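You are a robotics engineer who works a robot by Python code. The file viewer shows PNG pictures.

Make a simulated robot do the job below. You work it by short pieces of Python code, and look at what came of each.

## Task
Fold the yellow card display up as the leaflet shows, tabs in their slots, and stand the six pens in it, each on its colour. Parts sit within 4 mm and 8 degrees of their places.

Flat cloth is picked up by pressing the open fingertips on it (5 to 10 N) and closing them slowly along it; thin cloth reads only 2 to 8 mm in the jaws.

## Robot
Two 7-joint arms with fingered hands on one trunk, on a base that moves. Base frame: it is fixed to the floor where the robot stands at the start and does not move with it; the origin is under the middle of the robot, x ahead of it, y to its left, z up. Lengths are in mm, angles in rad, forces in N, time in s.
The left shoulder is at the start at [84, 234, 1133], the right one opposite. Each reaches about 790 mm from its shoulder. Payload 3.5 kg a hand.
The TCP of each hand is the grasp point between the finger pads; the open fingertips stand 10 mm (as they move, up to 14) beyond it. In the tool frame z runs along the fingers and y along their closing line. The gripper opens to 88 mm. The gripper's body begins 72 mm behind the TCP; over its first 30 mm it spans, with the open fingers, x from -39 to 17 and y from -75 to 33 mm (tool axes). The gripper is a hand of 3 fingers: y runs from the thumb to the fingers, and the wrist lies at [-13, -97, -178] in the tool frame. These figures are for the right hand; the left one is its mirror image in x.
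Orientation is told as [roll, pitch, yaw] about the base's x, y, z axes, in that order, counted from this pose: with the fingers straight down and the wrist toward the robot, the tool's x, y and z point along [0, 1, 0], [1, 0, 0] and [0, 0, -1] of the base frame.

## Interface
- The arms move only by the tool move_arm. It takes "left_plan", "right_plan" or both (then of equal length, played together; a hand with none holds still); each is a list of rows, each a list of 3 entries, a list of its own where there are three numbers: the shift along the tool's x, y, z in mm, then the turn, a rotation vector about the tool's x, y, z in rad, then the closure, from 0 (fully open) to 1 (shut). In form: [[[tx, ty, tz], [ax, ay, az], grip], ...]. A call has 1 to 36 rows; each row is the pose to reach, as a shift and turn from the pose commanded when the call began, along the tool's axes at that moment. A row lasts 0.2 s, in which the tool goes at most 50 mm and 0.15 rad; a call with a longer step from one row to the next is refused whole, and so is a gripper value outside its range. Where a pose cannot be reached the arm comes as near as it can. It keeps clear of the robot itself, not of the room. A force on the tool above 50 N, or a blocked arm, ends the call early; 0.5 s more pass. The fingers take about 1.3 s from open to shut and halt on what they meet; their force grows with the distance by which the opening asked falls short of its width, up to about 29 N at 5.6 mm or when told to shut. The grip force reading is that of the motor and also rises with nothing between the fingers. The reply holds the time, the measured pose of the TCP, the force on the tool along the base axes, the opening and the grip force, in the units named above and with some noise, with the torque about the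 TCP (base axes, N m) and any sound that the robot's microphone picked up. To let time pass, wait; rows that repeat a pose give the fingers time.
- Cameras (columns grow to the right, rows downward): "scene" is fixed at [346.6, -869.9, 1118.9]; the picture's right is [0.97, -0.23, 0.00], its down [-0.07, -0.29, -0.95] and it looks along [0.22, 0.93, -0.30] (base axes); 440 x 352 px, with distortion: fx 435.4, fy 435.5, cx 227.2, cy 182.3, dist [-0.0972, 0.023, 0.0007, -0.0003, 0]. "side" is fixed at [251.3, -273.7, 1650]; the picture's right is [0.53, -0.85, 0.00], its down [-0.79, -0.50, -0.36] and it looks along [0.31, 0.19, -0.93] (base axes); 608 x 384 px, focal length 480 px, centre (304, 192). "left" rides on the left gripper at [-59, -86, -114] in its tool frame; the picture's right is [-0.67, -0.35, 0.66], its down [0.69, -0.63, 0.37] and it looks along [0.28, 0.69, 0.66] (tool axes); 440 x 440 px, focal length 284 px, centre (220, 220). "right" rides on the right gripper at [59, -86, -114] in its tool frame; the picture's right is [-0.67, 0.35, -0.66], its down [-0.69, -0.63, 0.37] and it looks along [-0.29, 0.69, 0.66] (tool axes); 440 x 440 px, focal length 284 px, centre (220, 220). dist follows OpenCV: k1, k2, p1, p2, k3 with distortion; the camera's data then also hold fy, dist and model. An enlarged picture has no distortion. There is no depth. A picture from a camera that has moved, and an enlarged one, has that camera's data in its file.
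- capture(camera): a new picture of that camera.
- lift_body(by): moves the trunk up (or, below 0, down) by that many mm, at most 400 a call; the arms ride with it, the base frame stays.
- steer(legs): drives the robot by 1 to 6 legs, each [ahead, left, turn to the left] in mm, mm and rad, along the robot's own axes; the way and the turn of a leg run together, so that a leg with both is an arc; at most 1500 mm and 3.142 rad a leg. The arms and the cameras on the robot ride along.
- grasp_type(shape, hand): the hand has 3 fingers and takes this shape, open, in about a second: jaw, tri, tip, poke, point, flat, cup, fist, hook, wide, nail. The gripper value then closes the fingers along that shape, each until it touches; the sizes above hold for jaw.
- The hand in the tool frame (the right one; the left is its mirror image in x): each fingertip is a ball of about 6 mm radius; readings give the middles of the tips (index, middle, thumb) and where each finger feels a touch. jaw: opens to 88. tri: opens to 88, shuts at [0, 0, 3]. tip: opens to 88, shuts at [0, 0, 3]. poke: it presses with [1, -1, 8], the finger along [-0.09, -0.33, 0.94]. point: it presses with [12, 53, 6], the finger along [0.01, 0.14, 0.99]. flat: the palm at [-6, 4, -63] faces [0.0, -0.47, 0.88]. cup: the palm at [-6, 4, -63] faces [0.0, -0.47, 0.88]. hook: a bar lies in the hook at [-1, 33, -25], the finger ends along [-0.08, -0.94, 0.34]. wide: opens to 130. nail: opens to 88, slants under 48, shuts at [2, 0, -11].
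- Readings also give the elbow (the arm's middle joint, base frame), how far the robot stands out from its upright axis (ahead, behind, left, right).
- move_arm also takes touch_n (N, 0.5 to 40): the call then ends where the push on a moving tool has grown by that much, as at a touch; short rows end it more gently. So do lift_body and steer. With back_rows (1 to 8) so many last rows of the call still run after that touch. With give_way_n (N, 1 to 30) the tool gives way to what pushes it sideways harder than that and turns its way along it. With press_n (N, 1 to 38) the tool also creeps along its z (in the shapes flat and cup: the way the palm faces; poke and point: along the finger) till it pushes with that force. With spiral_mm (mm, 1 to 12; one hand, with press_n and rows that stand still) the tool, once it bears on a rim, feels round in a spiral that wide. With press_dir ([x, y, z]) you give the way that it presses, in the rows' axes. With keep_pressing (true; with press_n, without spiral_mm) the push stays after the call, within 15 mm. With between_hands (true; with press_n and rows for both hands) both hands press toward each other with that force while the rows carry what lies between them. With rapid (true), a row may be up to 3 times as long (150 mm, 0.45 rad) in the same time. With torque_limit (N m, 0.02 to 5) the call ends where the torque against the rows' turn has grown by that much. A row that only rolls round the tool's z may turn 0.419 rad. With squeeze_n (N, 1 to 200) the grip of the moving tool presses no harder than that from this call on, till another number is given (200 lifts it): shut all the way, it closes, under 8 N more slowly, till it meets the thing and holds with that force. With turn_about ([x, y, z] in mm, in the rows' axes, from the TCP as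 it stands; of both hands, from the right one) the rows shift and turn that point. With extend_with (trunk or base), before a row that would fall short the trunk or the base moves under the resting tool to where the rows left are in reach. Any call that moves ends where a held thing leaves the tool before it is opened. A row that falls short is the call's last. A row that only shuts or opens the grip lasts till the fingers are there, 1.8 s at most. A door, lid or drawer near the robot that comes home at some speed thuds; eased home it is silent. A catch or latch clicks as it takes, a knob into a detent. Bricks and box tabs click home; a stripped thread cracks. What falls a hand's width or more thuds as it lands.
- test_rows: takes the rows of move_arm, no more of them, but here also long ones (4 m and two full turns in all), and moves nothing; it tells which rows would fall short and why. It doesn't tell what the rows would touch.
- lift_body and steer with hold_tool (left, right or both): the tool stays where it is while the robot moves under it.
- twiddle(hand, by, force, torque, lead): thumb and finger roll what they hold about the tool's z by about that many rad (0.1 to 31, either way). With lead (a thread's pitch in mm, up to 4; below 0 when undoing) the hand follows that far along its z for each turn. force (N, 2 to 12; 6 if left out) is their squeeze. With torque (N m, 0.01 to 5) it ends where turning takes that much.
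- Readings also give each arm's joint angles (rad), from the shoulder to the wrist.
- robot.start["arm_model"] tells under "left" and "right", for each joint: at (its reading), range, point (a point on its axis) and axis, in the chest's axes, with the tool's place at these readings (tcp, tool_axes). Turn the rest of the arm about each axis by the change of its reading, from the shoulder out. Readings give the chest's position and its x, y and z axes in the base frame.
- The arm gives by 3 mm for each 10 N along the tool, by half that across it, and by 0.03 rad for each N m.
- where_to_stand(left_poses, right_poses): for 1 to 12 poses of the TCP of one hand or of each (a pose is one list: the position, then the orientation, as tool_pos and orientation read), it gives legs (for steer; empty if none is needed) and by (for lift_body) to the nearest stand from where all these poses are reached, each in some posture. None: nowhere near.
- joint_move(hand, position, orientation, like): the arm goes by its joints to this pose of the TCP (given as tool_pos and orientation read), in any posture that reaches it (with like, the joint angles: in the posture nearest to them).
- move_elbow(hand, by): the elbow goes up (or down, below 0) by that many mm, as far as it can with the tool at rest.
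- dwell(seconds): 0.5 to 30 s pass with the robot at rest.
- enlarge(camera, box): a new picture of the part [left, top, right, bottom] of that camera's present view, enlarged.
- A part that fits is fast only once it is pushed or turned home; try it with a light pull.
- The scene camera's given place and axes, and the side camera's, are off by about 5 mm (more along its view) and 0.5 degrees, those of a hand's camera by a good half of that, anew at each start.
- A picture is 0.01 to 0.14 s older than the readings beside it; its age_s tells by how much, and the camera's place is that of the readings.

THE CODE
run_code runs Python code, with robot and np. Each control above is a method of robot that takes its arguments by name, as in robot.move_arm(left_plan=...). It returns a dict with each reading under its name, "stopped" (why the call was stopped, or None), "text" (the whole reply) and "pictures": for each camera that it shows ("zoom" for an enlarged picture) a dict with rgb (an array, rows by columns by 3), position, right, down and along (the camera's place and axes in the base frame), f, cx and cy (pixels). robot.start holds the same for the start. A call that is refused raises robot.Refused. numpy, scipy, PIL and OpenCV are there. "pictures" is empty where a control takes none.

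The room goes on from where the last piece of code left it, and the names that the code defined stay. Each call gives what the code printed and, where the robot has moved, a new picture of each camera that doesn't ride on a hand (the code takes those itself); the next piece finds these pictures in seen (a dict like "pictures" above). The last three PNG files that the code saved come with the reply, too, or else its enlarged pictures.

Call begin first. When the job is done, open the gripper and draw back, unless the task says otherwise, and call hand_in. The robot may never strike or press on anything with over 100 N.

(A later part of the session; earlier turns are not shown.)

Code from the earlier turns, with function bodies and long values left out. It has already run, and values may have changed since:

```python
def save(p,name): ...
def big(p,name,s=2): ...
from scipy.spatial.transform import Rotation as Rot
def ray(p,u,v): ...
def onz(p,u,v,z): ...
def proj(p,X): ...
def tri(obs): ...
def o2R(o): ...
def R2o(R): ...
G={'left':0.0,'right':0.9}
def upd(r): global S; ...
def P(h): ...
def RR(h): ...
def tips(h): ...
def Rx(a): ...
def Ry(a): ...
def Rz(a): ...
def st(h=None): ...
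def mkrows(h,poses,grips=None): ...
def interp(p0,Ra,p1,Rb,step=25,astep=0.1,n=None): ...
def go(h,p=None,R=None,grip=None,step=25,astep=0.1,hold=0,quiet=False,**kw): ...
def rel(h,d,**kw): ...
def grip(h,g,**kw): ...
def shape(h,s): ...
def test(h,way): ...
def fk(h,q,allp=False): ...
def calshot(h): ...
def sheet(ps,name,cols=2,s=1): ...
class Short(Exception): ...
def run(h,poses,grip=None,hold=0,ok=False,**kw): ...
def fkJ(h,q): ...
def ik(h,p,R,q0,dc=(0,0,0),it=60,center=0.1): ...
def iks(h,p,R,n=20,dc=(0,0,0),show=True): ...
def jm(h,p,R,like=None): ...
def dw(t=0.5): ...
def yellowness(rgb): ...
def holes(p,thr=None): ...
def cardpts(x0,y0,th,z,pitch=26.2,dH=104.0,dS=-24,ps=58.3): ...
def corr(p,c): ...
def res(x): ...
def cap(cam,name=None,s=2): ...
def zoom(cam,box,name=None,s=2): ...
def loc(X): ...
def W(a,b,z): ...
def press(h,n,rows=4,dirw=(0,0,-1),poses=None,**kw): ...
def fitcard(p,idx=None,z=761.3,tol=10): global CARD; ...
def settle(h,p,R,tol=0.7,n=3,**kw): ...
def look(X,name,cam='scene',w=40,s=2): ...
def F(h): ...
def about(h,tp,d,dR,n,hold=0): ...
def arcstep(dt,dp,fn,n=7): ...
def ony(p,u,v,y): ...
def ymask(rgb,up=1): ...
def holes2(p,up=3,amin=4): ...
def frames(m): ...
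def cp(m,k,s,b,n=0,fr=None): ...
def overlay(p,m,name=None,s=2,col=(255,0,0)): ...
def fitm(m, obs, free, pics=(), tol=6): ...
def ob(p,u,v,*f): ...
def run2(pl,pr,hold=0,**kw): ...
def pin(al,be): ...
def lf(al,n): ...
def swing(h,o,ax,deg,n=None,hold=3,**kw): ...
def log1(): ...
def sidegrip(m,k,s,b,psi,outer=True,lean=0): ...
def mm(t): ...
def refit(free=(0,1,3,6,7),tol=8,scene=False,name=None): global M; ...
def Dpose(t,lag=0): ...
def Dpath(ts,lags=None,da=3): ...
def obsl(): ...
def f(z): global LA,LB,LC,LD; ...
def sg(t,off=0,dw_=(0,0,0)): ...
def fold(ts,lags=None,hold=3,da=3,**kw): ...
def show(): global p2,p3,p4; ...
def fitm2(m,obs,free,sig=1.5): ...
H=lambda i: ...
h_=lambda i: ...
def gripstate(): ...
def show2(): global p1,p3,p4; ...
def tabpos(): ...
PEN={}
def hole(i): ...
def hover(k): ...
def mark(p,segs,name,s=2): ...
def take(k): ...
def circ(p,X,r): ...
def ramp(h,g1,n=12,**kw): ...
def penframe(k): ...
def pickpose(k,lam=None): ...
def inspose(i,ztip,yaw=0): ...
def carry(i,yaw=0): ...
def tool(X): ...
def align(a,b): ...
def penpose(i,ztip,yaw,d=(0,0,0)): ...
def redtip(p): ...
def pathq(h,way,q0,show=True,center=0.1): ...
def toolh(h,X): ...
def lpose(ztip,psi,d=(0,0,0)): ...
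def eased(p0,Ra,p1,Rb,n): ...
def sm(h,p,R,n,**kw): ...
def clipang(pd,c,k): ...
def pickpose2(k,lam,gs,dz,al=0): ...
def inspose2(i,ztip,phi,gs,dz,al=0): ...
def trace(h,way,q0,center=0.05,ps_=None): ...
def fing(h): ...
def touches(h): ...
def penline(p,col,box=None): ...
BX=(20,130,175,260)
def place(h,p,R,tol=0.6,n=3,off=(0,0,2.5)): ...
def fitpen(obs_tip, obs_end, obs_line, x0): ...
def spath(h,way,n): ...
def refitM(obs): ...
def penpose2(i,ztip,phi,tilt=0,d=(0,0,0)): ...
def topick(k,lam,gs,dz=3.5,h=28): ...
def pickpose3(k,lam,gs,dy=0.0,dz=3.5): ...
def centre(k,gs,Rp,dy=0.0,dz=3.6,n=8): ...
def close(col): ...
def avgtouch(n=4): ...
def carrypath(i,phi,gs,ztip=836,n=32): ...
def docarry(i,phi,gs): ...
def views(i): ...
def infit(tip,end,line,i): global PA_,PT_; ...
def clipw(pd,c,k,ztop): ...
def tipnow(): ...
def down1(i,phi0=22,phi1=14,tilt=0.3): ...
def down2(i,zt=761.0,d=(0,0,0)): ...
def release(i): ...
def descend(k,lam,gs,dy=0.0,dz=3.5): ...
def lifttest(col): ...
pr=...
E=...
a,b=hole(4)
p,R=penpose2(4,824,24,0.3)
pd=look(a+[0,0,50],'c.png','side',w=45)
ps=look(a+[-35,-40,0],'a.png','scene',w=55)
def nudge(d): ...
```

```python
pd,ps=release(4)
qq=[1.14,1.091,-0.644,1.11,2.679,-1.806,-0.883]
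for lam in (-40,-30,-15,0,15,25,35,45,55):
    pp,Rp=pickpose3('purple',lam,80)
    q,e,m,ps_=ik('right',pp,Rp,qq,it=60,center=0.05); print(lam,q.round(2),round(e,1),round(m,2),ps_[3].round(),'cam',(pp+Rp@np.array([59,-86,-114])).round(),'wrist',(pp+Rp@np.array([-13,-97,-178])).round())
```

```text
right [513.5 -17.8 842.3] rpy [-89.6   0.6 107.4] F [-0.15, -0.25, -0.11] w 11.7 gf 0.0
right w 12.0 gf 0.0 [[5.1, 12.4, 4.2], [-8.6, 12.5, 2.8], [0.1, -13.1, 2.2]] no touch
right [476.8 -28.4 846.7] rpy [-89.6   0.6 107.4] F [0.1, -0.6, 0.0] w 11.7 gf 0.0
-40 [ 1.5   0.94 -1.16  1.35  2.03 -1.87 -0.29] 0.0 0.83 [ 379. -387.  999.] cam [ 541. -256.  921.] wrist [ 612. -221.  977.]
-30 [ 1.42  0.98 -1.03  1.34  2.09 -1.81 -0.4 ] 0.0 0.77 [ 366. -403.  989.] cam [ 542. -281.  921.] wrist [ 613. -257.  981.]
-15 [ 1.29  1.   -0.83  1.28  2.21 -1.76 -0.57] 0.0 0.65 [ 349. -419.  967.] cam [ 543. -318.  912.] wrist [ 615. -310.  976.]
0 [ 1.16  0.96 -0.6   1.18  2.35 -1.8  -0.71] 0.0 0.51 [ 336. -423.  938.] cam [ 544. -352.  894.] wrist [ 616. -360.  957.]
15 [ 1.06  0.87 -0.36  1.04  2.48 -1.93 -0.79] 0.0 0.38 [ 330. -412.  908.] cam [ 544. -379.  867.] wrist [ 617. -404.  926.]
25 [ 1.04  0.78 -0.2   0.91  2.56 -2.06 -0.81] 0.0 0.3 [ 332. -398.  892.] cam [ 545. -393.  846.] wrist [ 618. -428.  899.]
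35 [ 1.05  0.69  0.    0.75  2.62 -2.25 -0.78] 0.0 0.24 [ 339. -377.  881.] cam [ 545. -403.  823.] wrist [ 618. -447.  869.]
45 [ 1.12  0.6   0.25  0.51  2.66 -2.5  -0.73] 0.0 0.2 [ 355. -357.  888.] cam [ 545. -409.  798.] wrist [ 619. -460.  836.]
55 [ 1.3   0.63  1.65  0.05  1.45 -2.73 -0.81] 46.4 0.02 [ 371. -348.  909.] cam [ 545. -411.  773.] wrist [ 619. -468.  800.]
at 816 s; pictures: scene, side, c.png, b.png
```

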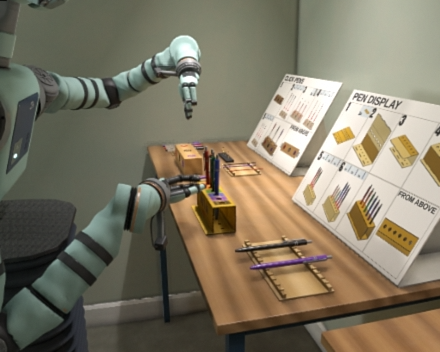

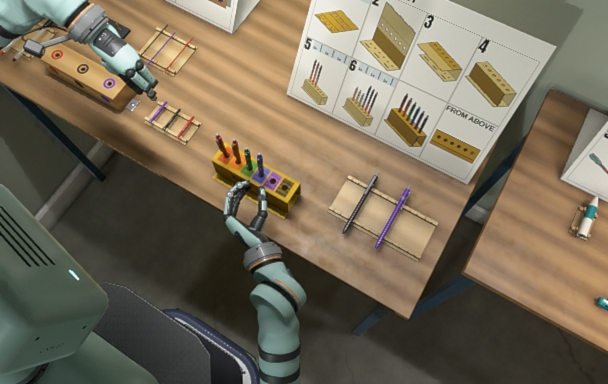

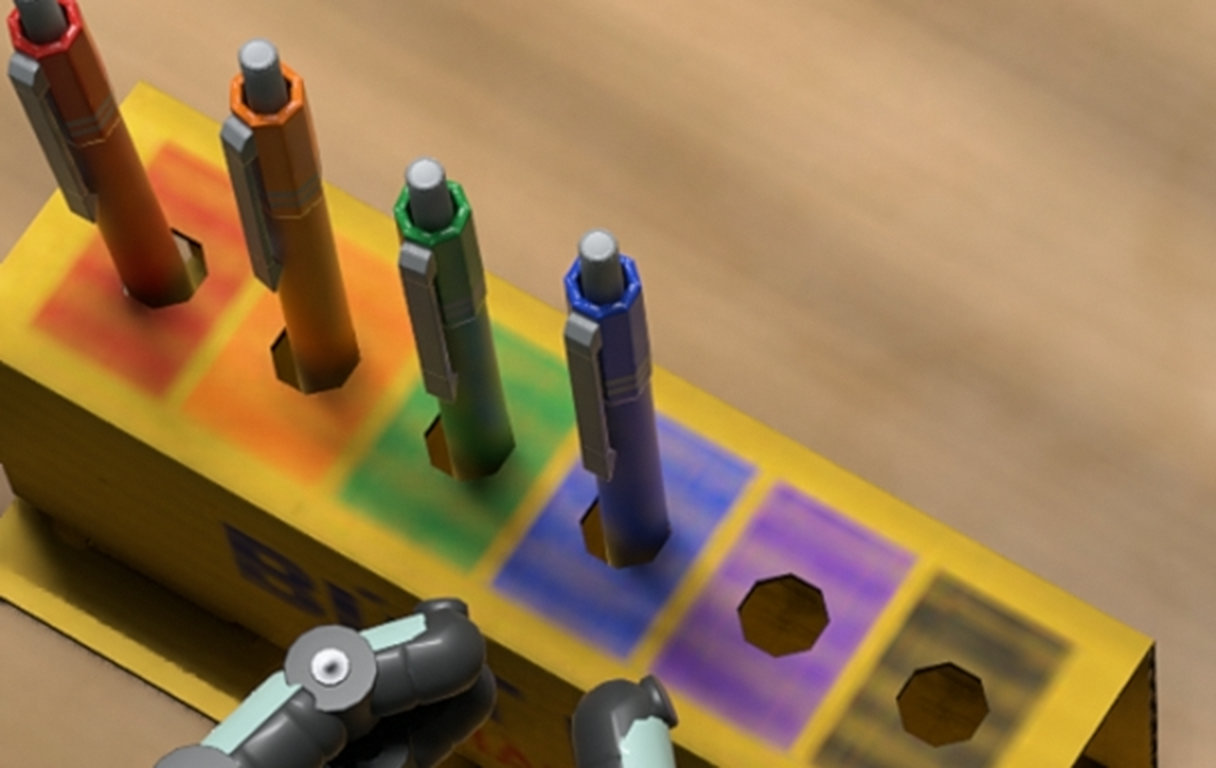

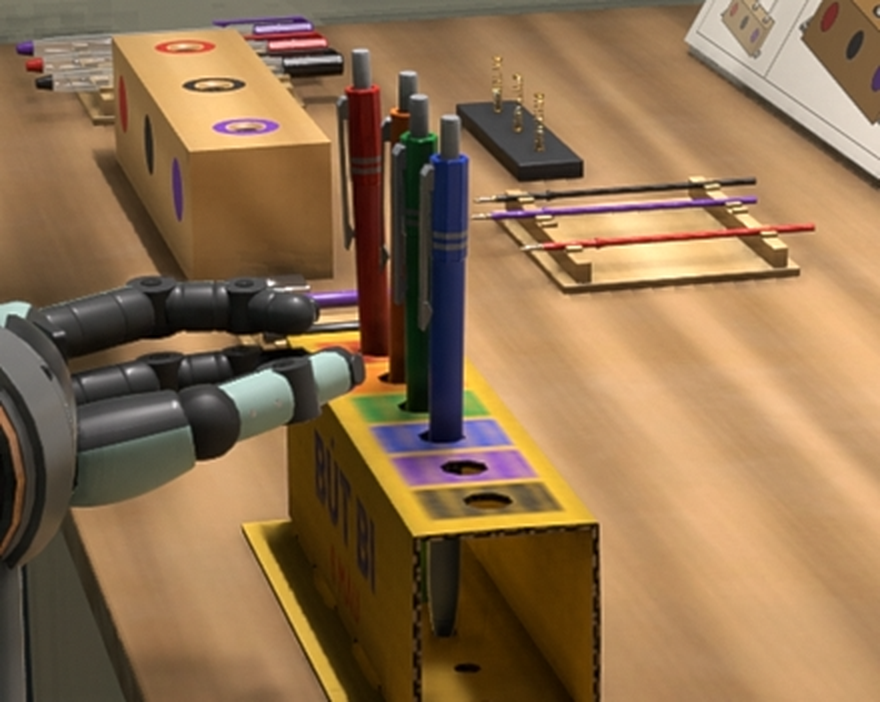

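```python
print(tri([(pd,598/2,246/2),(ps,450/2,117/2)]),clipw(pd,(603,286),(582,329),906.5))
pp,Rp=topick('purple',17,78)
segs=[list(PEN[k]) for k in ('black','purple')]
pr=cap('right'); mark(pr,segs,'a.png')
ps=look(pp-[5,0,0],'b.png','scene',w=58); mark(ps,segs,'b.png')
pd=look(pp-[5,0,0],'c.png','side',w=70); mark(pd,segs,'c.png')
```

```text
(array([517.98, -17.49, 906.45]), [0.1, 0.1]) 182.4
right [ 597.  -263.5  805.6] rpy [  0.2 -17.2  91.6] F [-0.39, 0.15, -0.17] w 11.7 gf 0.1
[1.087, 0.965, -0.454, 1.119, 2.601, -1.857, -0.791]
at 823 s; pictures: scene, side, a.png, b.png, c.png
```

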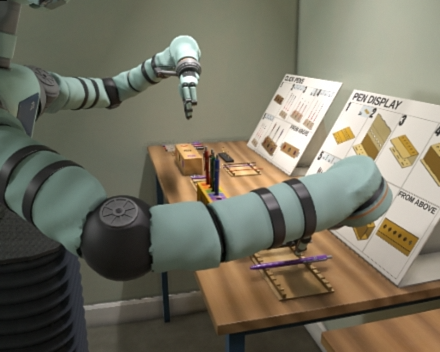

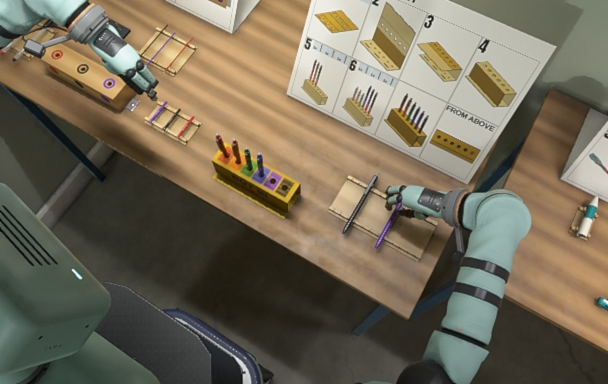

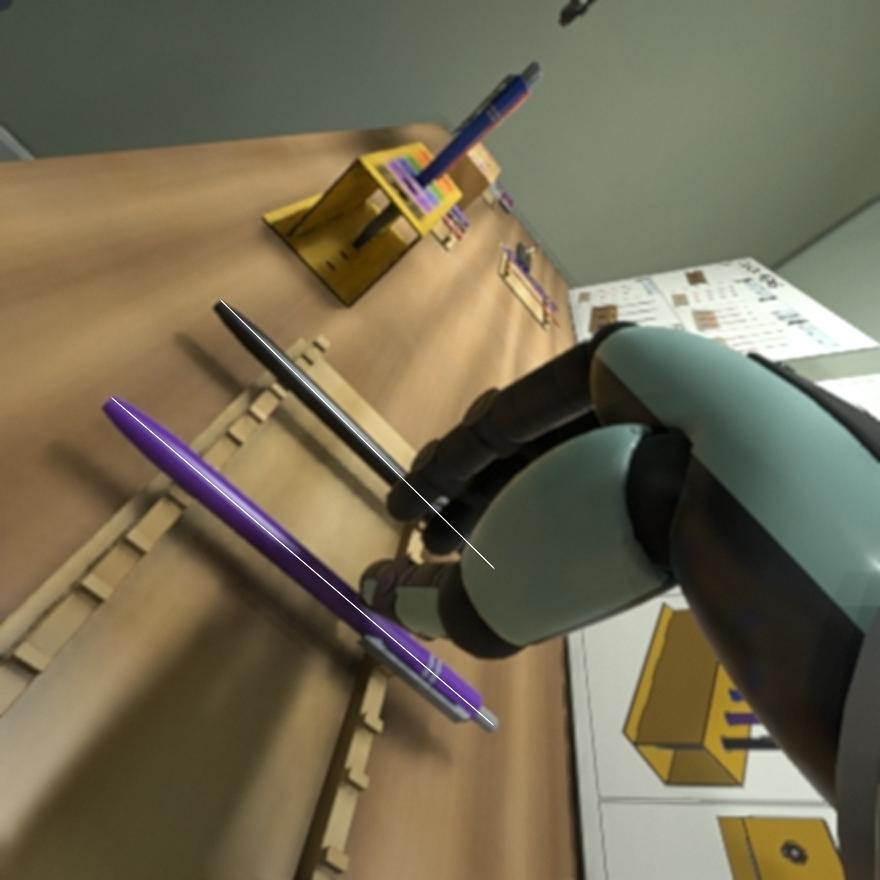

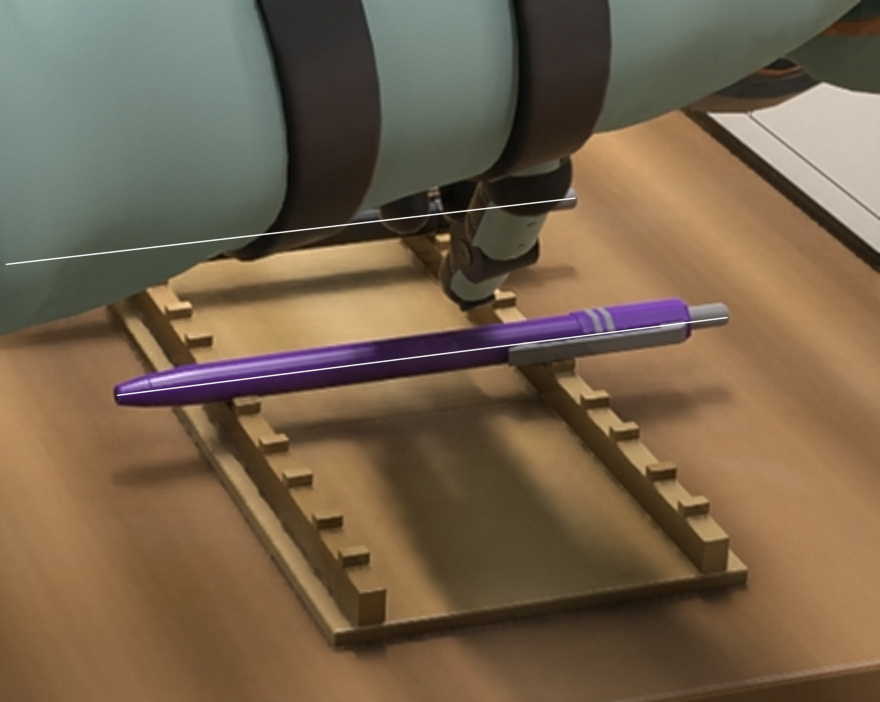

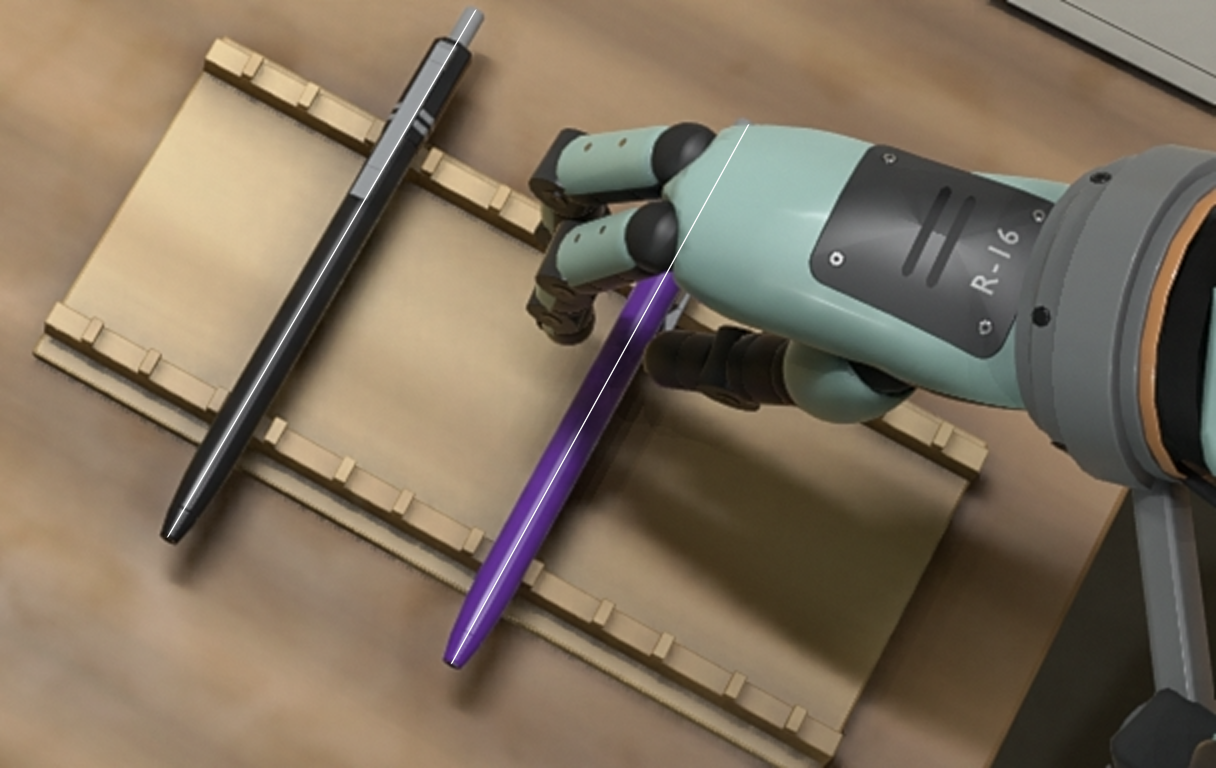

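```python
PEN['purple']=fitpen([(pr,108,403),(ps,116,395),(pd,452,662)],[(pr,493,725),(ps,727,314),(pd,742,126)],[(pd,620,350),(pr,330,598),(ps,400,355)],np.r_[519.5,-266,776.5,0.03,0])
ramp('right',0.82,3); ramp('right',0.855,3); fing('right')
pp,Rp,ok=descend('purple',17,78)
print(penline(cap('right'),'purple',BX))
if ok: close('purple')
segs=[list(PEN[k]) for k in ('black','purple')]
pr=cap('right'); mark(pr,segs,'a.png')
ps=look(pp-[5,0,0],'b.png','scene',w=58); mark(ps,segs,'b.png')
```

```text
T [ 519.7 -266.4  775.6] yaw 2.0 pitch -0.1 maxres 2.49
right [ 597.  -263.5  805.6] rpy [  0.2 -17.2  91.6] F [-0.14, 0.09, 0.16] w 14.7 gf 0.1
right [ 597.  -263.5  805.6] rpy [  0.2 -17.2  91.6] F [-0.07, 0.02, -0.19] w 12.8 gf 0.0
right w 12.8 gf 0.0 [[4.5, 12.0, 3.8], [-9.0, 13.5, 3.5], [-0.4, -12.5, 2.0]] no touch
pen in tool [0.5 1.8 4.4] [-1. -0. -0.]
pen in tool [ 0.6 -1.   3.2] [-1.   -0.01  0.01]
pen in tool [-1.4  0.8  2.3] [-1.    0.01 -0.  ]
pen in tool [0.3 0.6 3.4] [-1.    0.01 -0.  ]
(array([ 85.51, 167.32]), 42.72, array([129.4, 207.2]))
right [ 598.1 -265.3  778.5] rpy [  0.2 -17.2  91.7] F [-0.04, 0.15, 0.13] w 10.7 gf 0.1
right w 10.6 gf 0.0 [[4.6, 11.3, 3.3], [-9.1, 11.4, 3.3], [-0.4, -12.2, 2.3]] no touch
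right [ 598.1 -265.3  778.5] rpy [  0.2 -17.2  91.7] F [-0.1, -0.07, 0.08] w 8.9 gf 2.3
   ! ['right_touch: [[5.5, 3.8, 2.6], [-8.7, 4.5, 2.9], [-0.3, -5.7, 1.8]]']
right w 8.9 gf 2.3 [[5.3, 8.5, 3.1], [-9.4, 10.0, 2.8], [0.1, -11.2, 1.6]] touch: [[5.5, 3.8, 2.6], [-8.7, 4.5, 2.9], [-0.3, -5.7, 1.8]]
right [ 598.1 -265.3  778.5] rpy [  0.2 -17.2  91.7] F [-0.03, 0.04, -0.48] w 9.1 gf 2.6
   ! ['right_touch: [[5.2, 3.6, 2.9], [-8.3, 3.5, 3.0], [0.2, -5.4, 1.4]]']
right w 9.1 gf 2.6 [[5.3, 8.5, 3.1], [-9.4, 10.0, 2.8], [0.1, -11.2, 1.6]] touch: [[5.2, 3.6, 2.9], [-8.3, 3.5, 3.0], [0.2, -5.4, 1.4]]
(array([ 86.89, 167.04]), 43.11, array([130. , 206.8]))
at 837 s; pictures: scene, side, a.png, b.png
```

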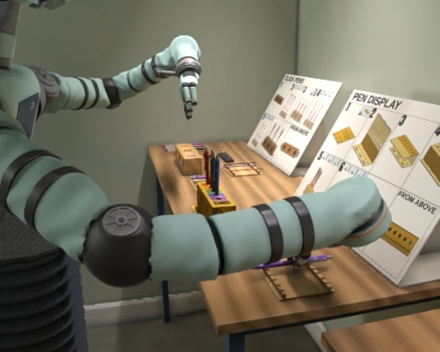

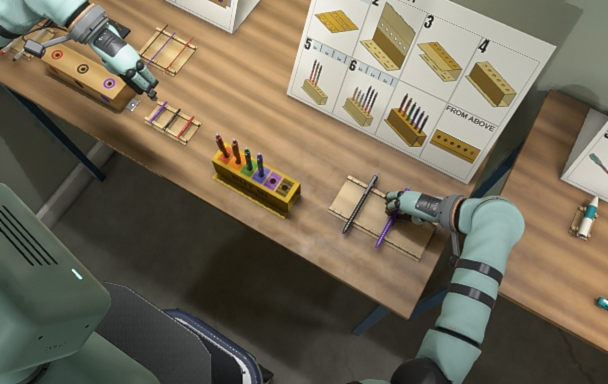

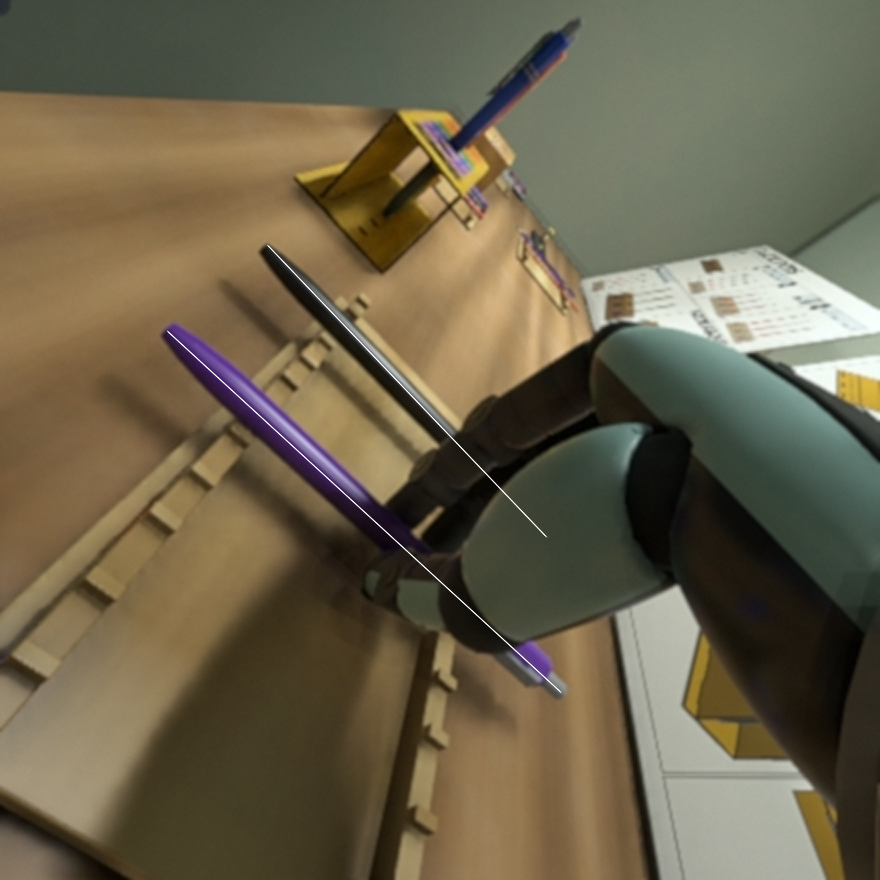

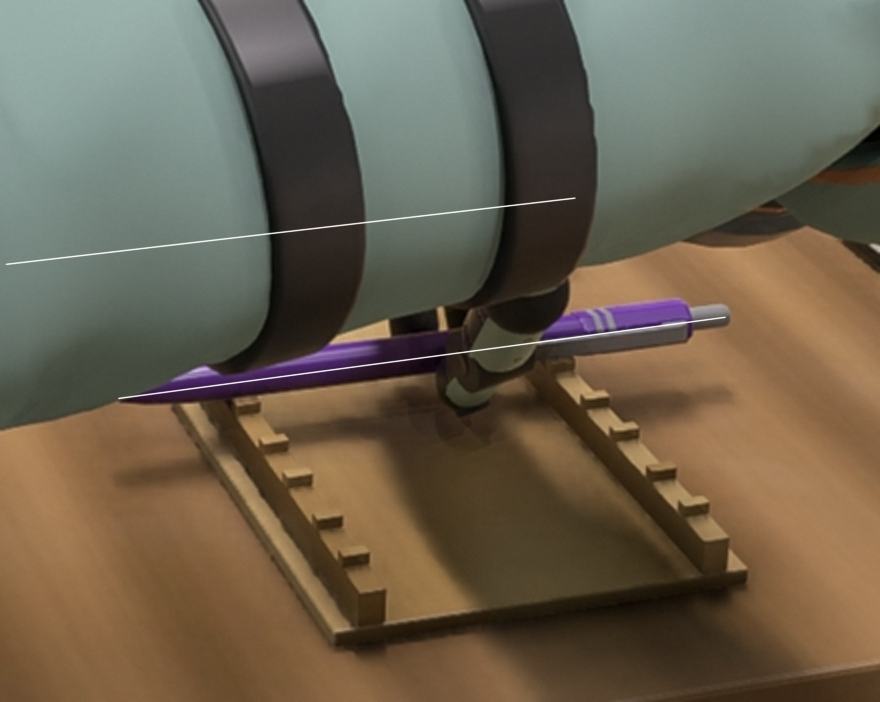

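```python
PEN['purple']=(np.array([519.7,-266.3,776.6]),np.array([519.7,-266.3,776.6])+146.4*np.array([np.cos(0.031),np.sin(0.031),-0.002]))
def rollpen(k,gs,lam1,pt):
    t,u=penframe(k); X=t+u*gs; _,R1=pickpose3(k,lam1,gs); R_=RR('right')
    sm('right',P('right')+[0,0,5],R_,3)
    c0=P('right')+RR('right')@pt; R_=RR('right'); rv=Rot.from_matrix(R1@R_.T).as_rotvec(); poses=[]
    for i in range(1,15):
        s=0.5-0.5*np.cos(np.pi*i/14); R=Rot.from_rotvec(rv*s).as_matrix()@R_; poses.append((c0+(X+[0,0,5]-c0)*s-R@pt,R))
    run('right',poses,hold=1); dw(0.5); print(P('right')+RR('right')@pt-X); fing('right')
    sm('right',X+[0,0,0.8]-R1@pt,R1,4,hold=1); dw(0.5); print(P('right')+RR('right')@pt-X); fing('right')
rollpen('purple',78,-25,np.array([0,-0.8,2.8]))
segs=[list(PEN[k]) for k in ('black','purple')]
pr=cap('right'); mark(pr,segs,'a.png')
ps=look(pp-[5,0,0],'b.png','scene',w=58); mark(ps,segs,'b.png')
pd=look(pp-[5,0,0],'c.png','side',w=70); mark(pd,segs,'c.png')
```

```text
[-0.51  0.36  4.07]
right w 7.5 gf 2.4 [[4.9, 8.6, 3.1], [-9.4, 10.0, 2.8], [-0.6, -10.9, 1.4]] touch: [[4.4, 3.6, 2.9], [-9.5, 3.5, 3.2], [-0.3, -5.6, 2.7]]
[ 0.99 -0.62 -0.35]
right w 6.5 gf 2.2 [[4.9, 8.6, 3.1], [-10.0, 9.1, 4.0], [-1.2, -11.1, 1.9]] touch: [[3.9, 4.1, 3.2], [-9.5, 3.8, 3.1], [-0.8, -5.8, 3.5]]
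at 844 s; pictures: scene, side, a.png, b.png, c.png
```

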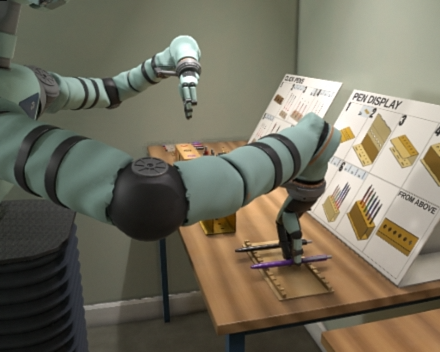

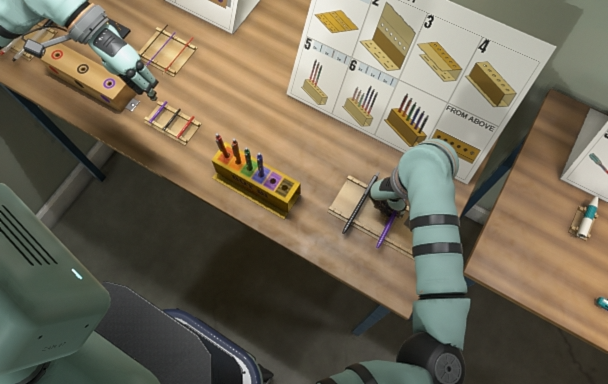

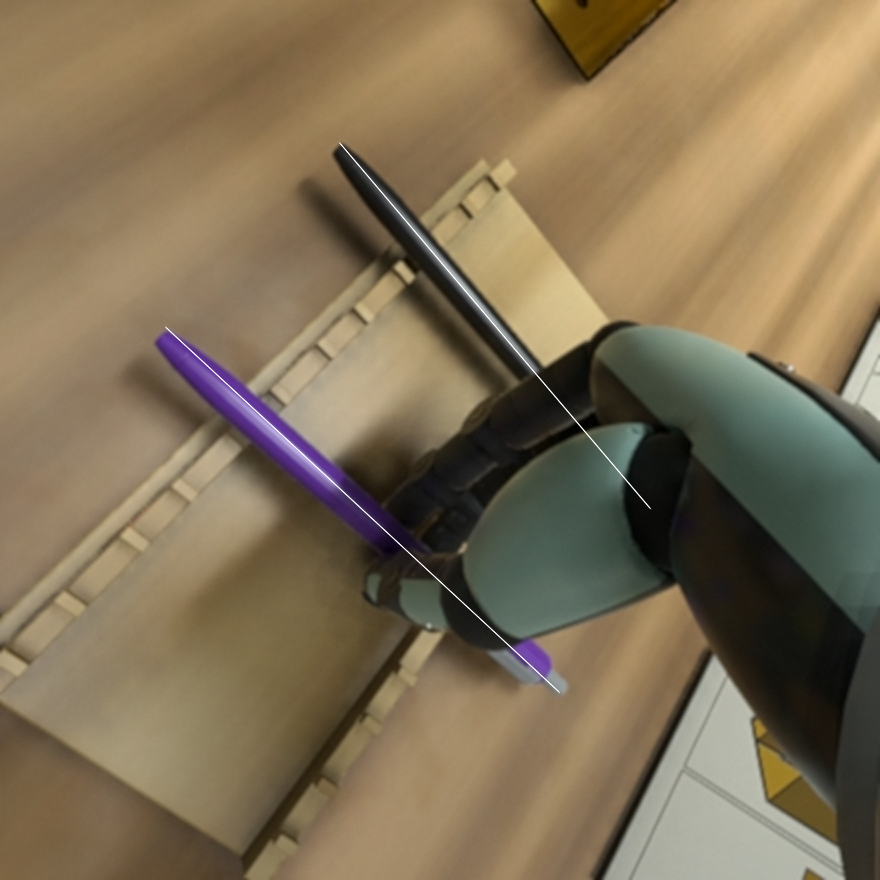

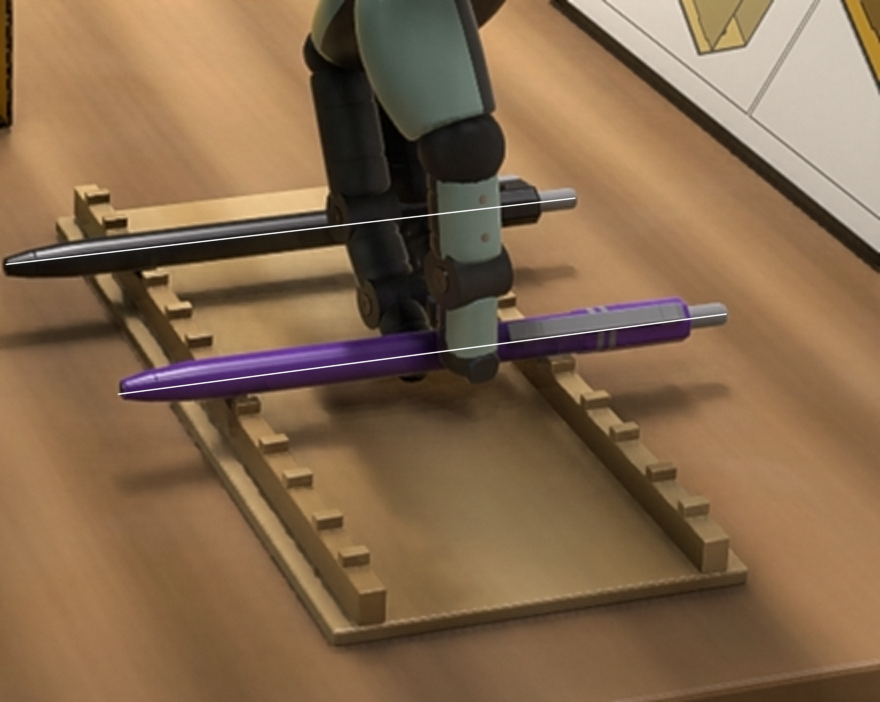

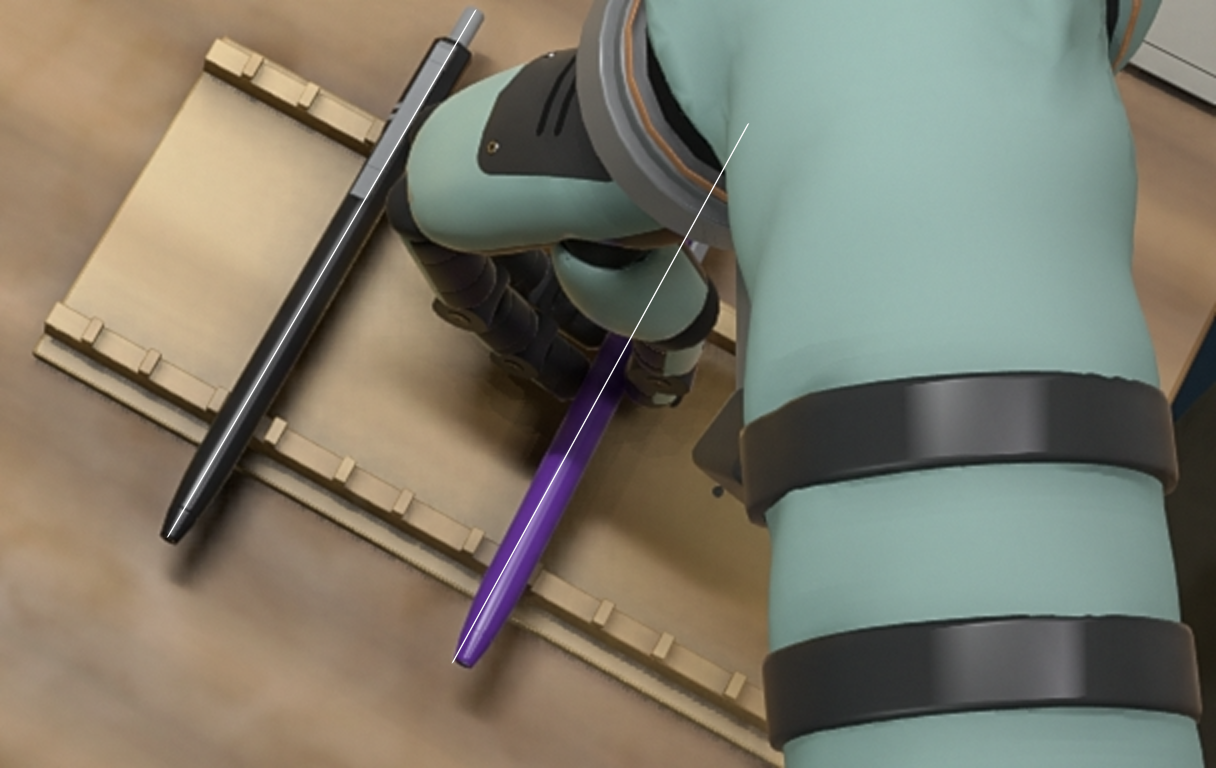

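```python
G['right']=0.92
ramp('right',0.84,6); dw(0.5); fing('right')
sm('right',P('right')-RR('right')[:,2]*20,RR('right'),5)
pp,Rp=pickpose3('purple',17,78)
sm('right',pp-Rp[:,2]*22,Rp,10,hold=1); dw(0.5)
pr=cap('right'); mark(pr,segs,'a.png')
ps=look(pp-[5,0,0],'b.png','scene',w=58); mark(ps,segs,'b.png')
pd=look(pp-[5,0,0],'c.png','side',w=70); mark(pd,segs,'c.png')
```

```text
right [ 598.6 -262.6  778.2] rpy [ 0.2 24.9 91.8] F [0.11, -0.05, 0.14] w 11.4 gf 0.1
right w 11.8 gf 0.0 [[4.9, 12.1, 2.4], [-10.2, 11.7, 3.6], [-0.4, -14.0, 3.3]] no touch
at 850 s; pictures: scene, side, a.png, b.png, c.png
```

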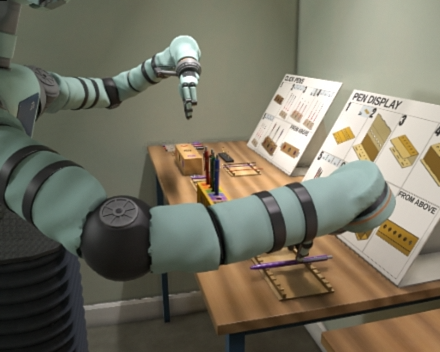

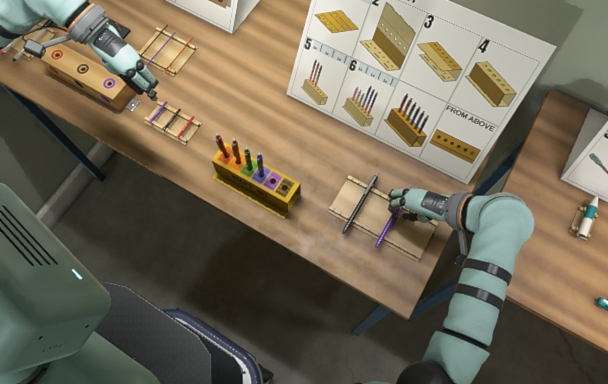

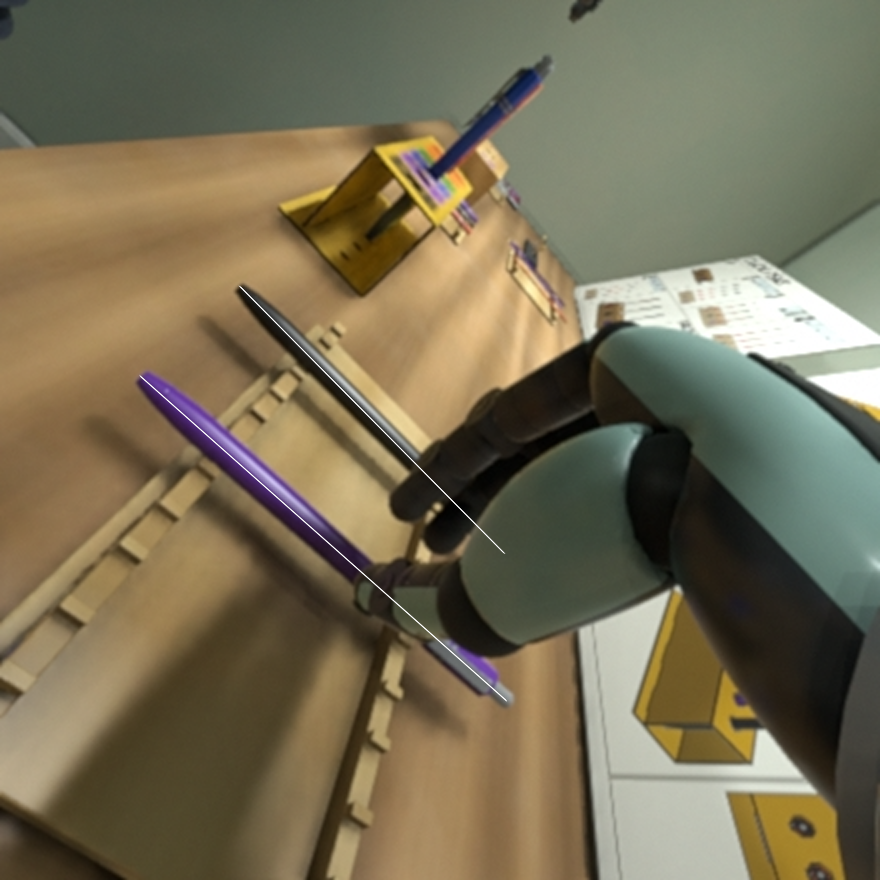

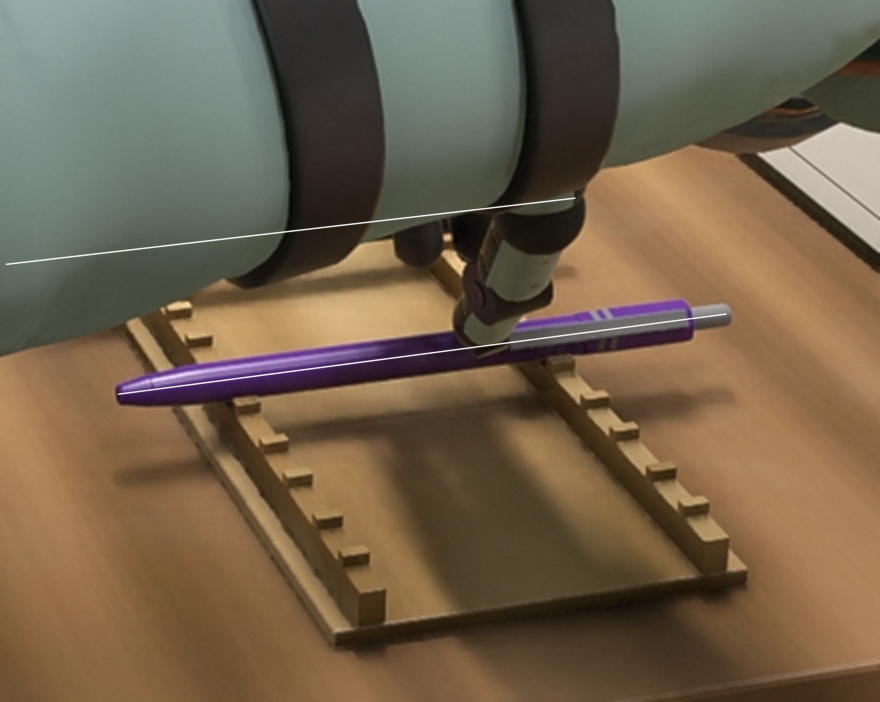

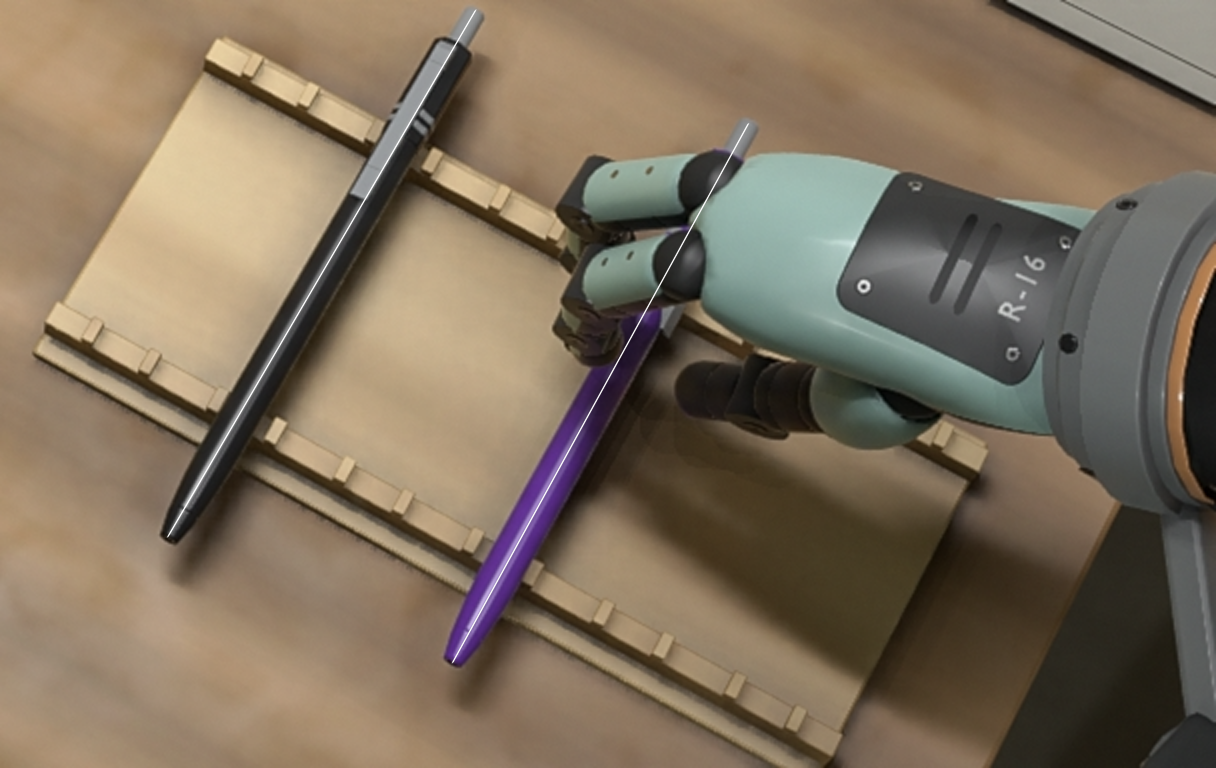

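```python
def cycle(k,gs,lam0,lam1,nxt):
    ramp('right',0.855,2)
    pp,Rp,ok=descend(k,lam0,gs,0.0,3.3)
    assert ok
    close(k); assert sum(x is not None for x in touches('right'))>=2
    rollpen(k,gs,lam1,np.array([0,-0.6,3.2]))
    G['right']=0.92
    ramp('right',0.84,6); dw(0.5)
    sm('right',P('right')-RR('right')[:,2]*20,RR('right'),5)
    pp,Rp=pickpose3(k,nxt,gs)
    sm('right',pp-Rp[:,2]*22,Rp,10,hold=1); dw(0.5)
    return pp,Rp
PEN['purple']=(PEN['purple'][0]+[0.5,0,0],PEN['purple'][1]+[0.5,0,0])
pp,Rp=cycle('purple',78,18,-27,17)
segs=[list(PEN[k]) for k in ('black','purple')]
pr=cap('right'); mark(pr,segs,'a.png')
ps=look(pp-[5,0,0],'b.png','scene',w=58); mark(ps,segs,'b.png')
pd=look(pp-[5,0,0],'c.png','side',w=70); mark(pd,segs,'c.png')
```

```text
right [ 596.  -270.5  802.4] rpy [  0.  -16.9  91.8] F [0.06, 0.04, 0.05] w 11.1 gf 0.0
pen in tool [1.  1.1 4.2] [-1. -0. -0.]
pen in tool [1.  0.6 4.4] [-1.    0.01 -0.01]
pen in tool [-0.4  0.3  3.7] [-1.    0.    0.01]
right [ 597.8 -265.3  779.9] rpy [ -0.5 -18.3  91.6] F [-0.1, 0.24, -0.28] w 9.6 gf 0.0
right w 9.6 gf 0.0 [[4.9, 12.1, 2.4], [-10.2, 11.7, 3.6], [0.3, -12.7, 3.3]] no touch
right [ 597.8 -265.2  780. ] rpy [ -0.5 -18.3  91.6] F [0.15, 0.2, 0.2] w 5.5 gf 0.1
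   ! ['right_touch: [-, -, [0.0, -5.0, 2.9]]']
right w 5.5 gf 0.1 [[4.9, 9.4, 4.2], [-10.1, 9.5, 3.7], [-0.8, -10.7, 2.7]] touch: [-, -, [0.0, -5.0, 2.9]]
right [ 597.8 -265.2  779.9] rpy [ -0.5 -18.3  91.6] F [-0.04, -0.22, 0.2] w 6.6 gf 2.6
   ! ['right_touch: [[5.3, 4.4, 2.0], [-9.8, 5.3, 1.9], [0.2, -5.4, 2.8]]']
right w 6.6 gf 2.6 [[4.5, 9.1, 3.5], [-10.0, 8.9, 2.9], [0.4, -9.8, 2.2]] touch: [[5.3, 4.4, 2.0], [-9.8, 5.3, 1.9], [0.2, -5.4, 2.8]]
(array([ 93.58, 164.57]), 44.85, array([133.5, 203.7]))
[-1.11  1.28  7.19]
right w 7.8 gf 3.1 [[4.5, 9.1, 3.5], [-9.9, 9.2, 3.1], [-0.2, -10.1, 1.9]] touch: [[4.9, 4.8, 2.5], [-10.3, 5.2, 2.0], [-1.6, -5.1, 1.9]]
[ 0.29 -0.39 -0.43]
right w 7.6 gf 2.6 [[4.5, 9.1, 3.5], [-9.8, 9.2, 2.7], [-0.5, -10.0, 2.4]] touch: [[4.7, 4.0, 1.7], [-10.0, 5.0, 2.5], [0.4, -5.6, 2.5]]
right [ 598.4 -262.3  778.7] rpy [-0.1 26.8 91.4] F [0.03, -0.11, -0.14] w 13.7 gf 0.0
   ! ['right_touch: [[7.2, 12.9, 9.4], -, -]']
at 873 s; pictures: scene, side, a.png, b.png, c.png
```

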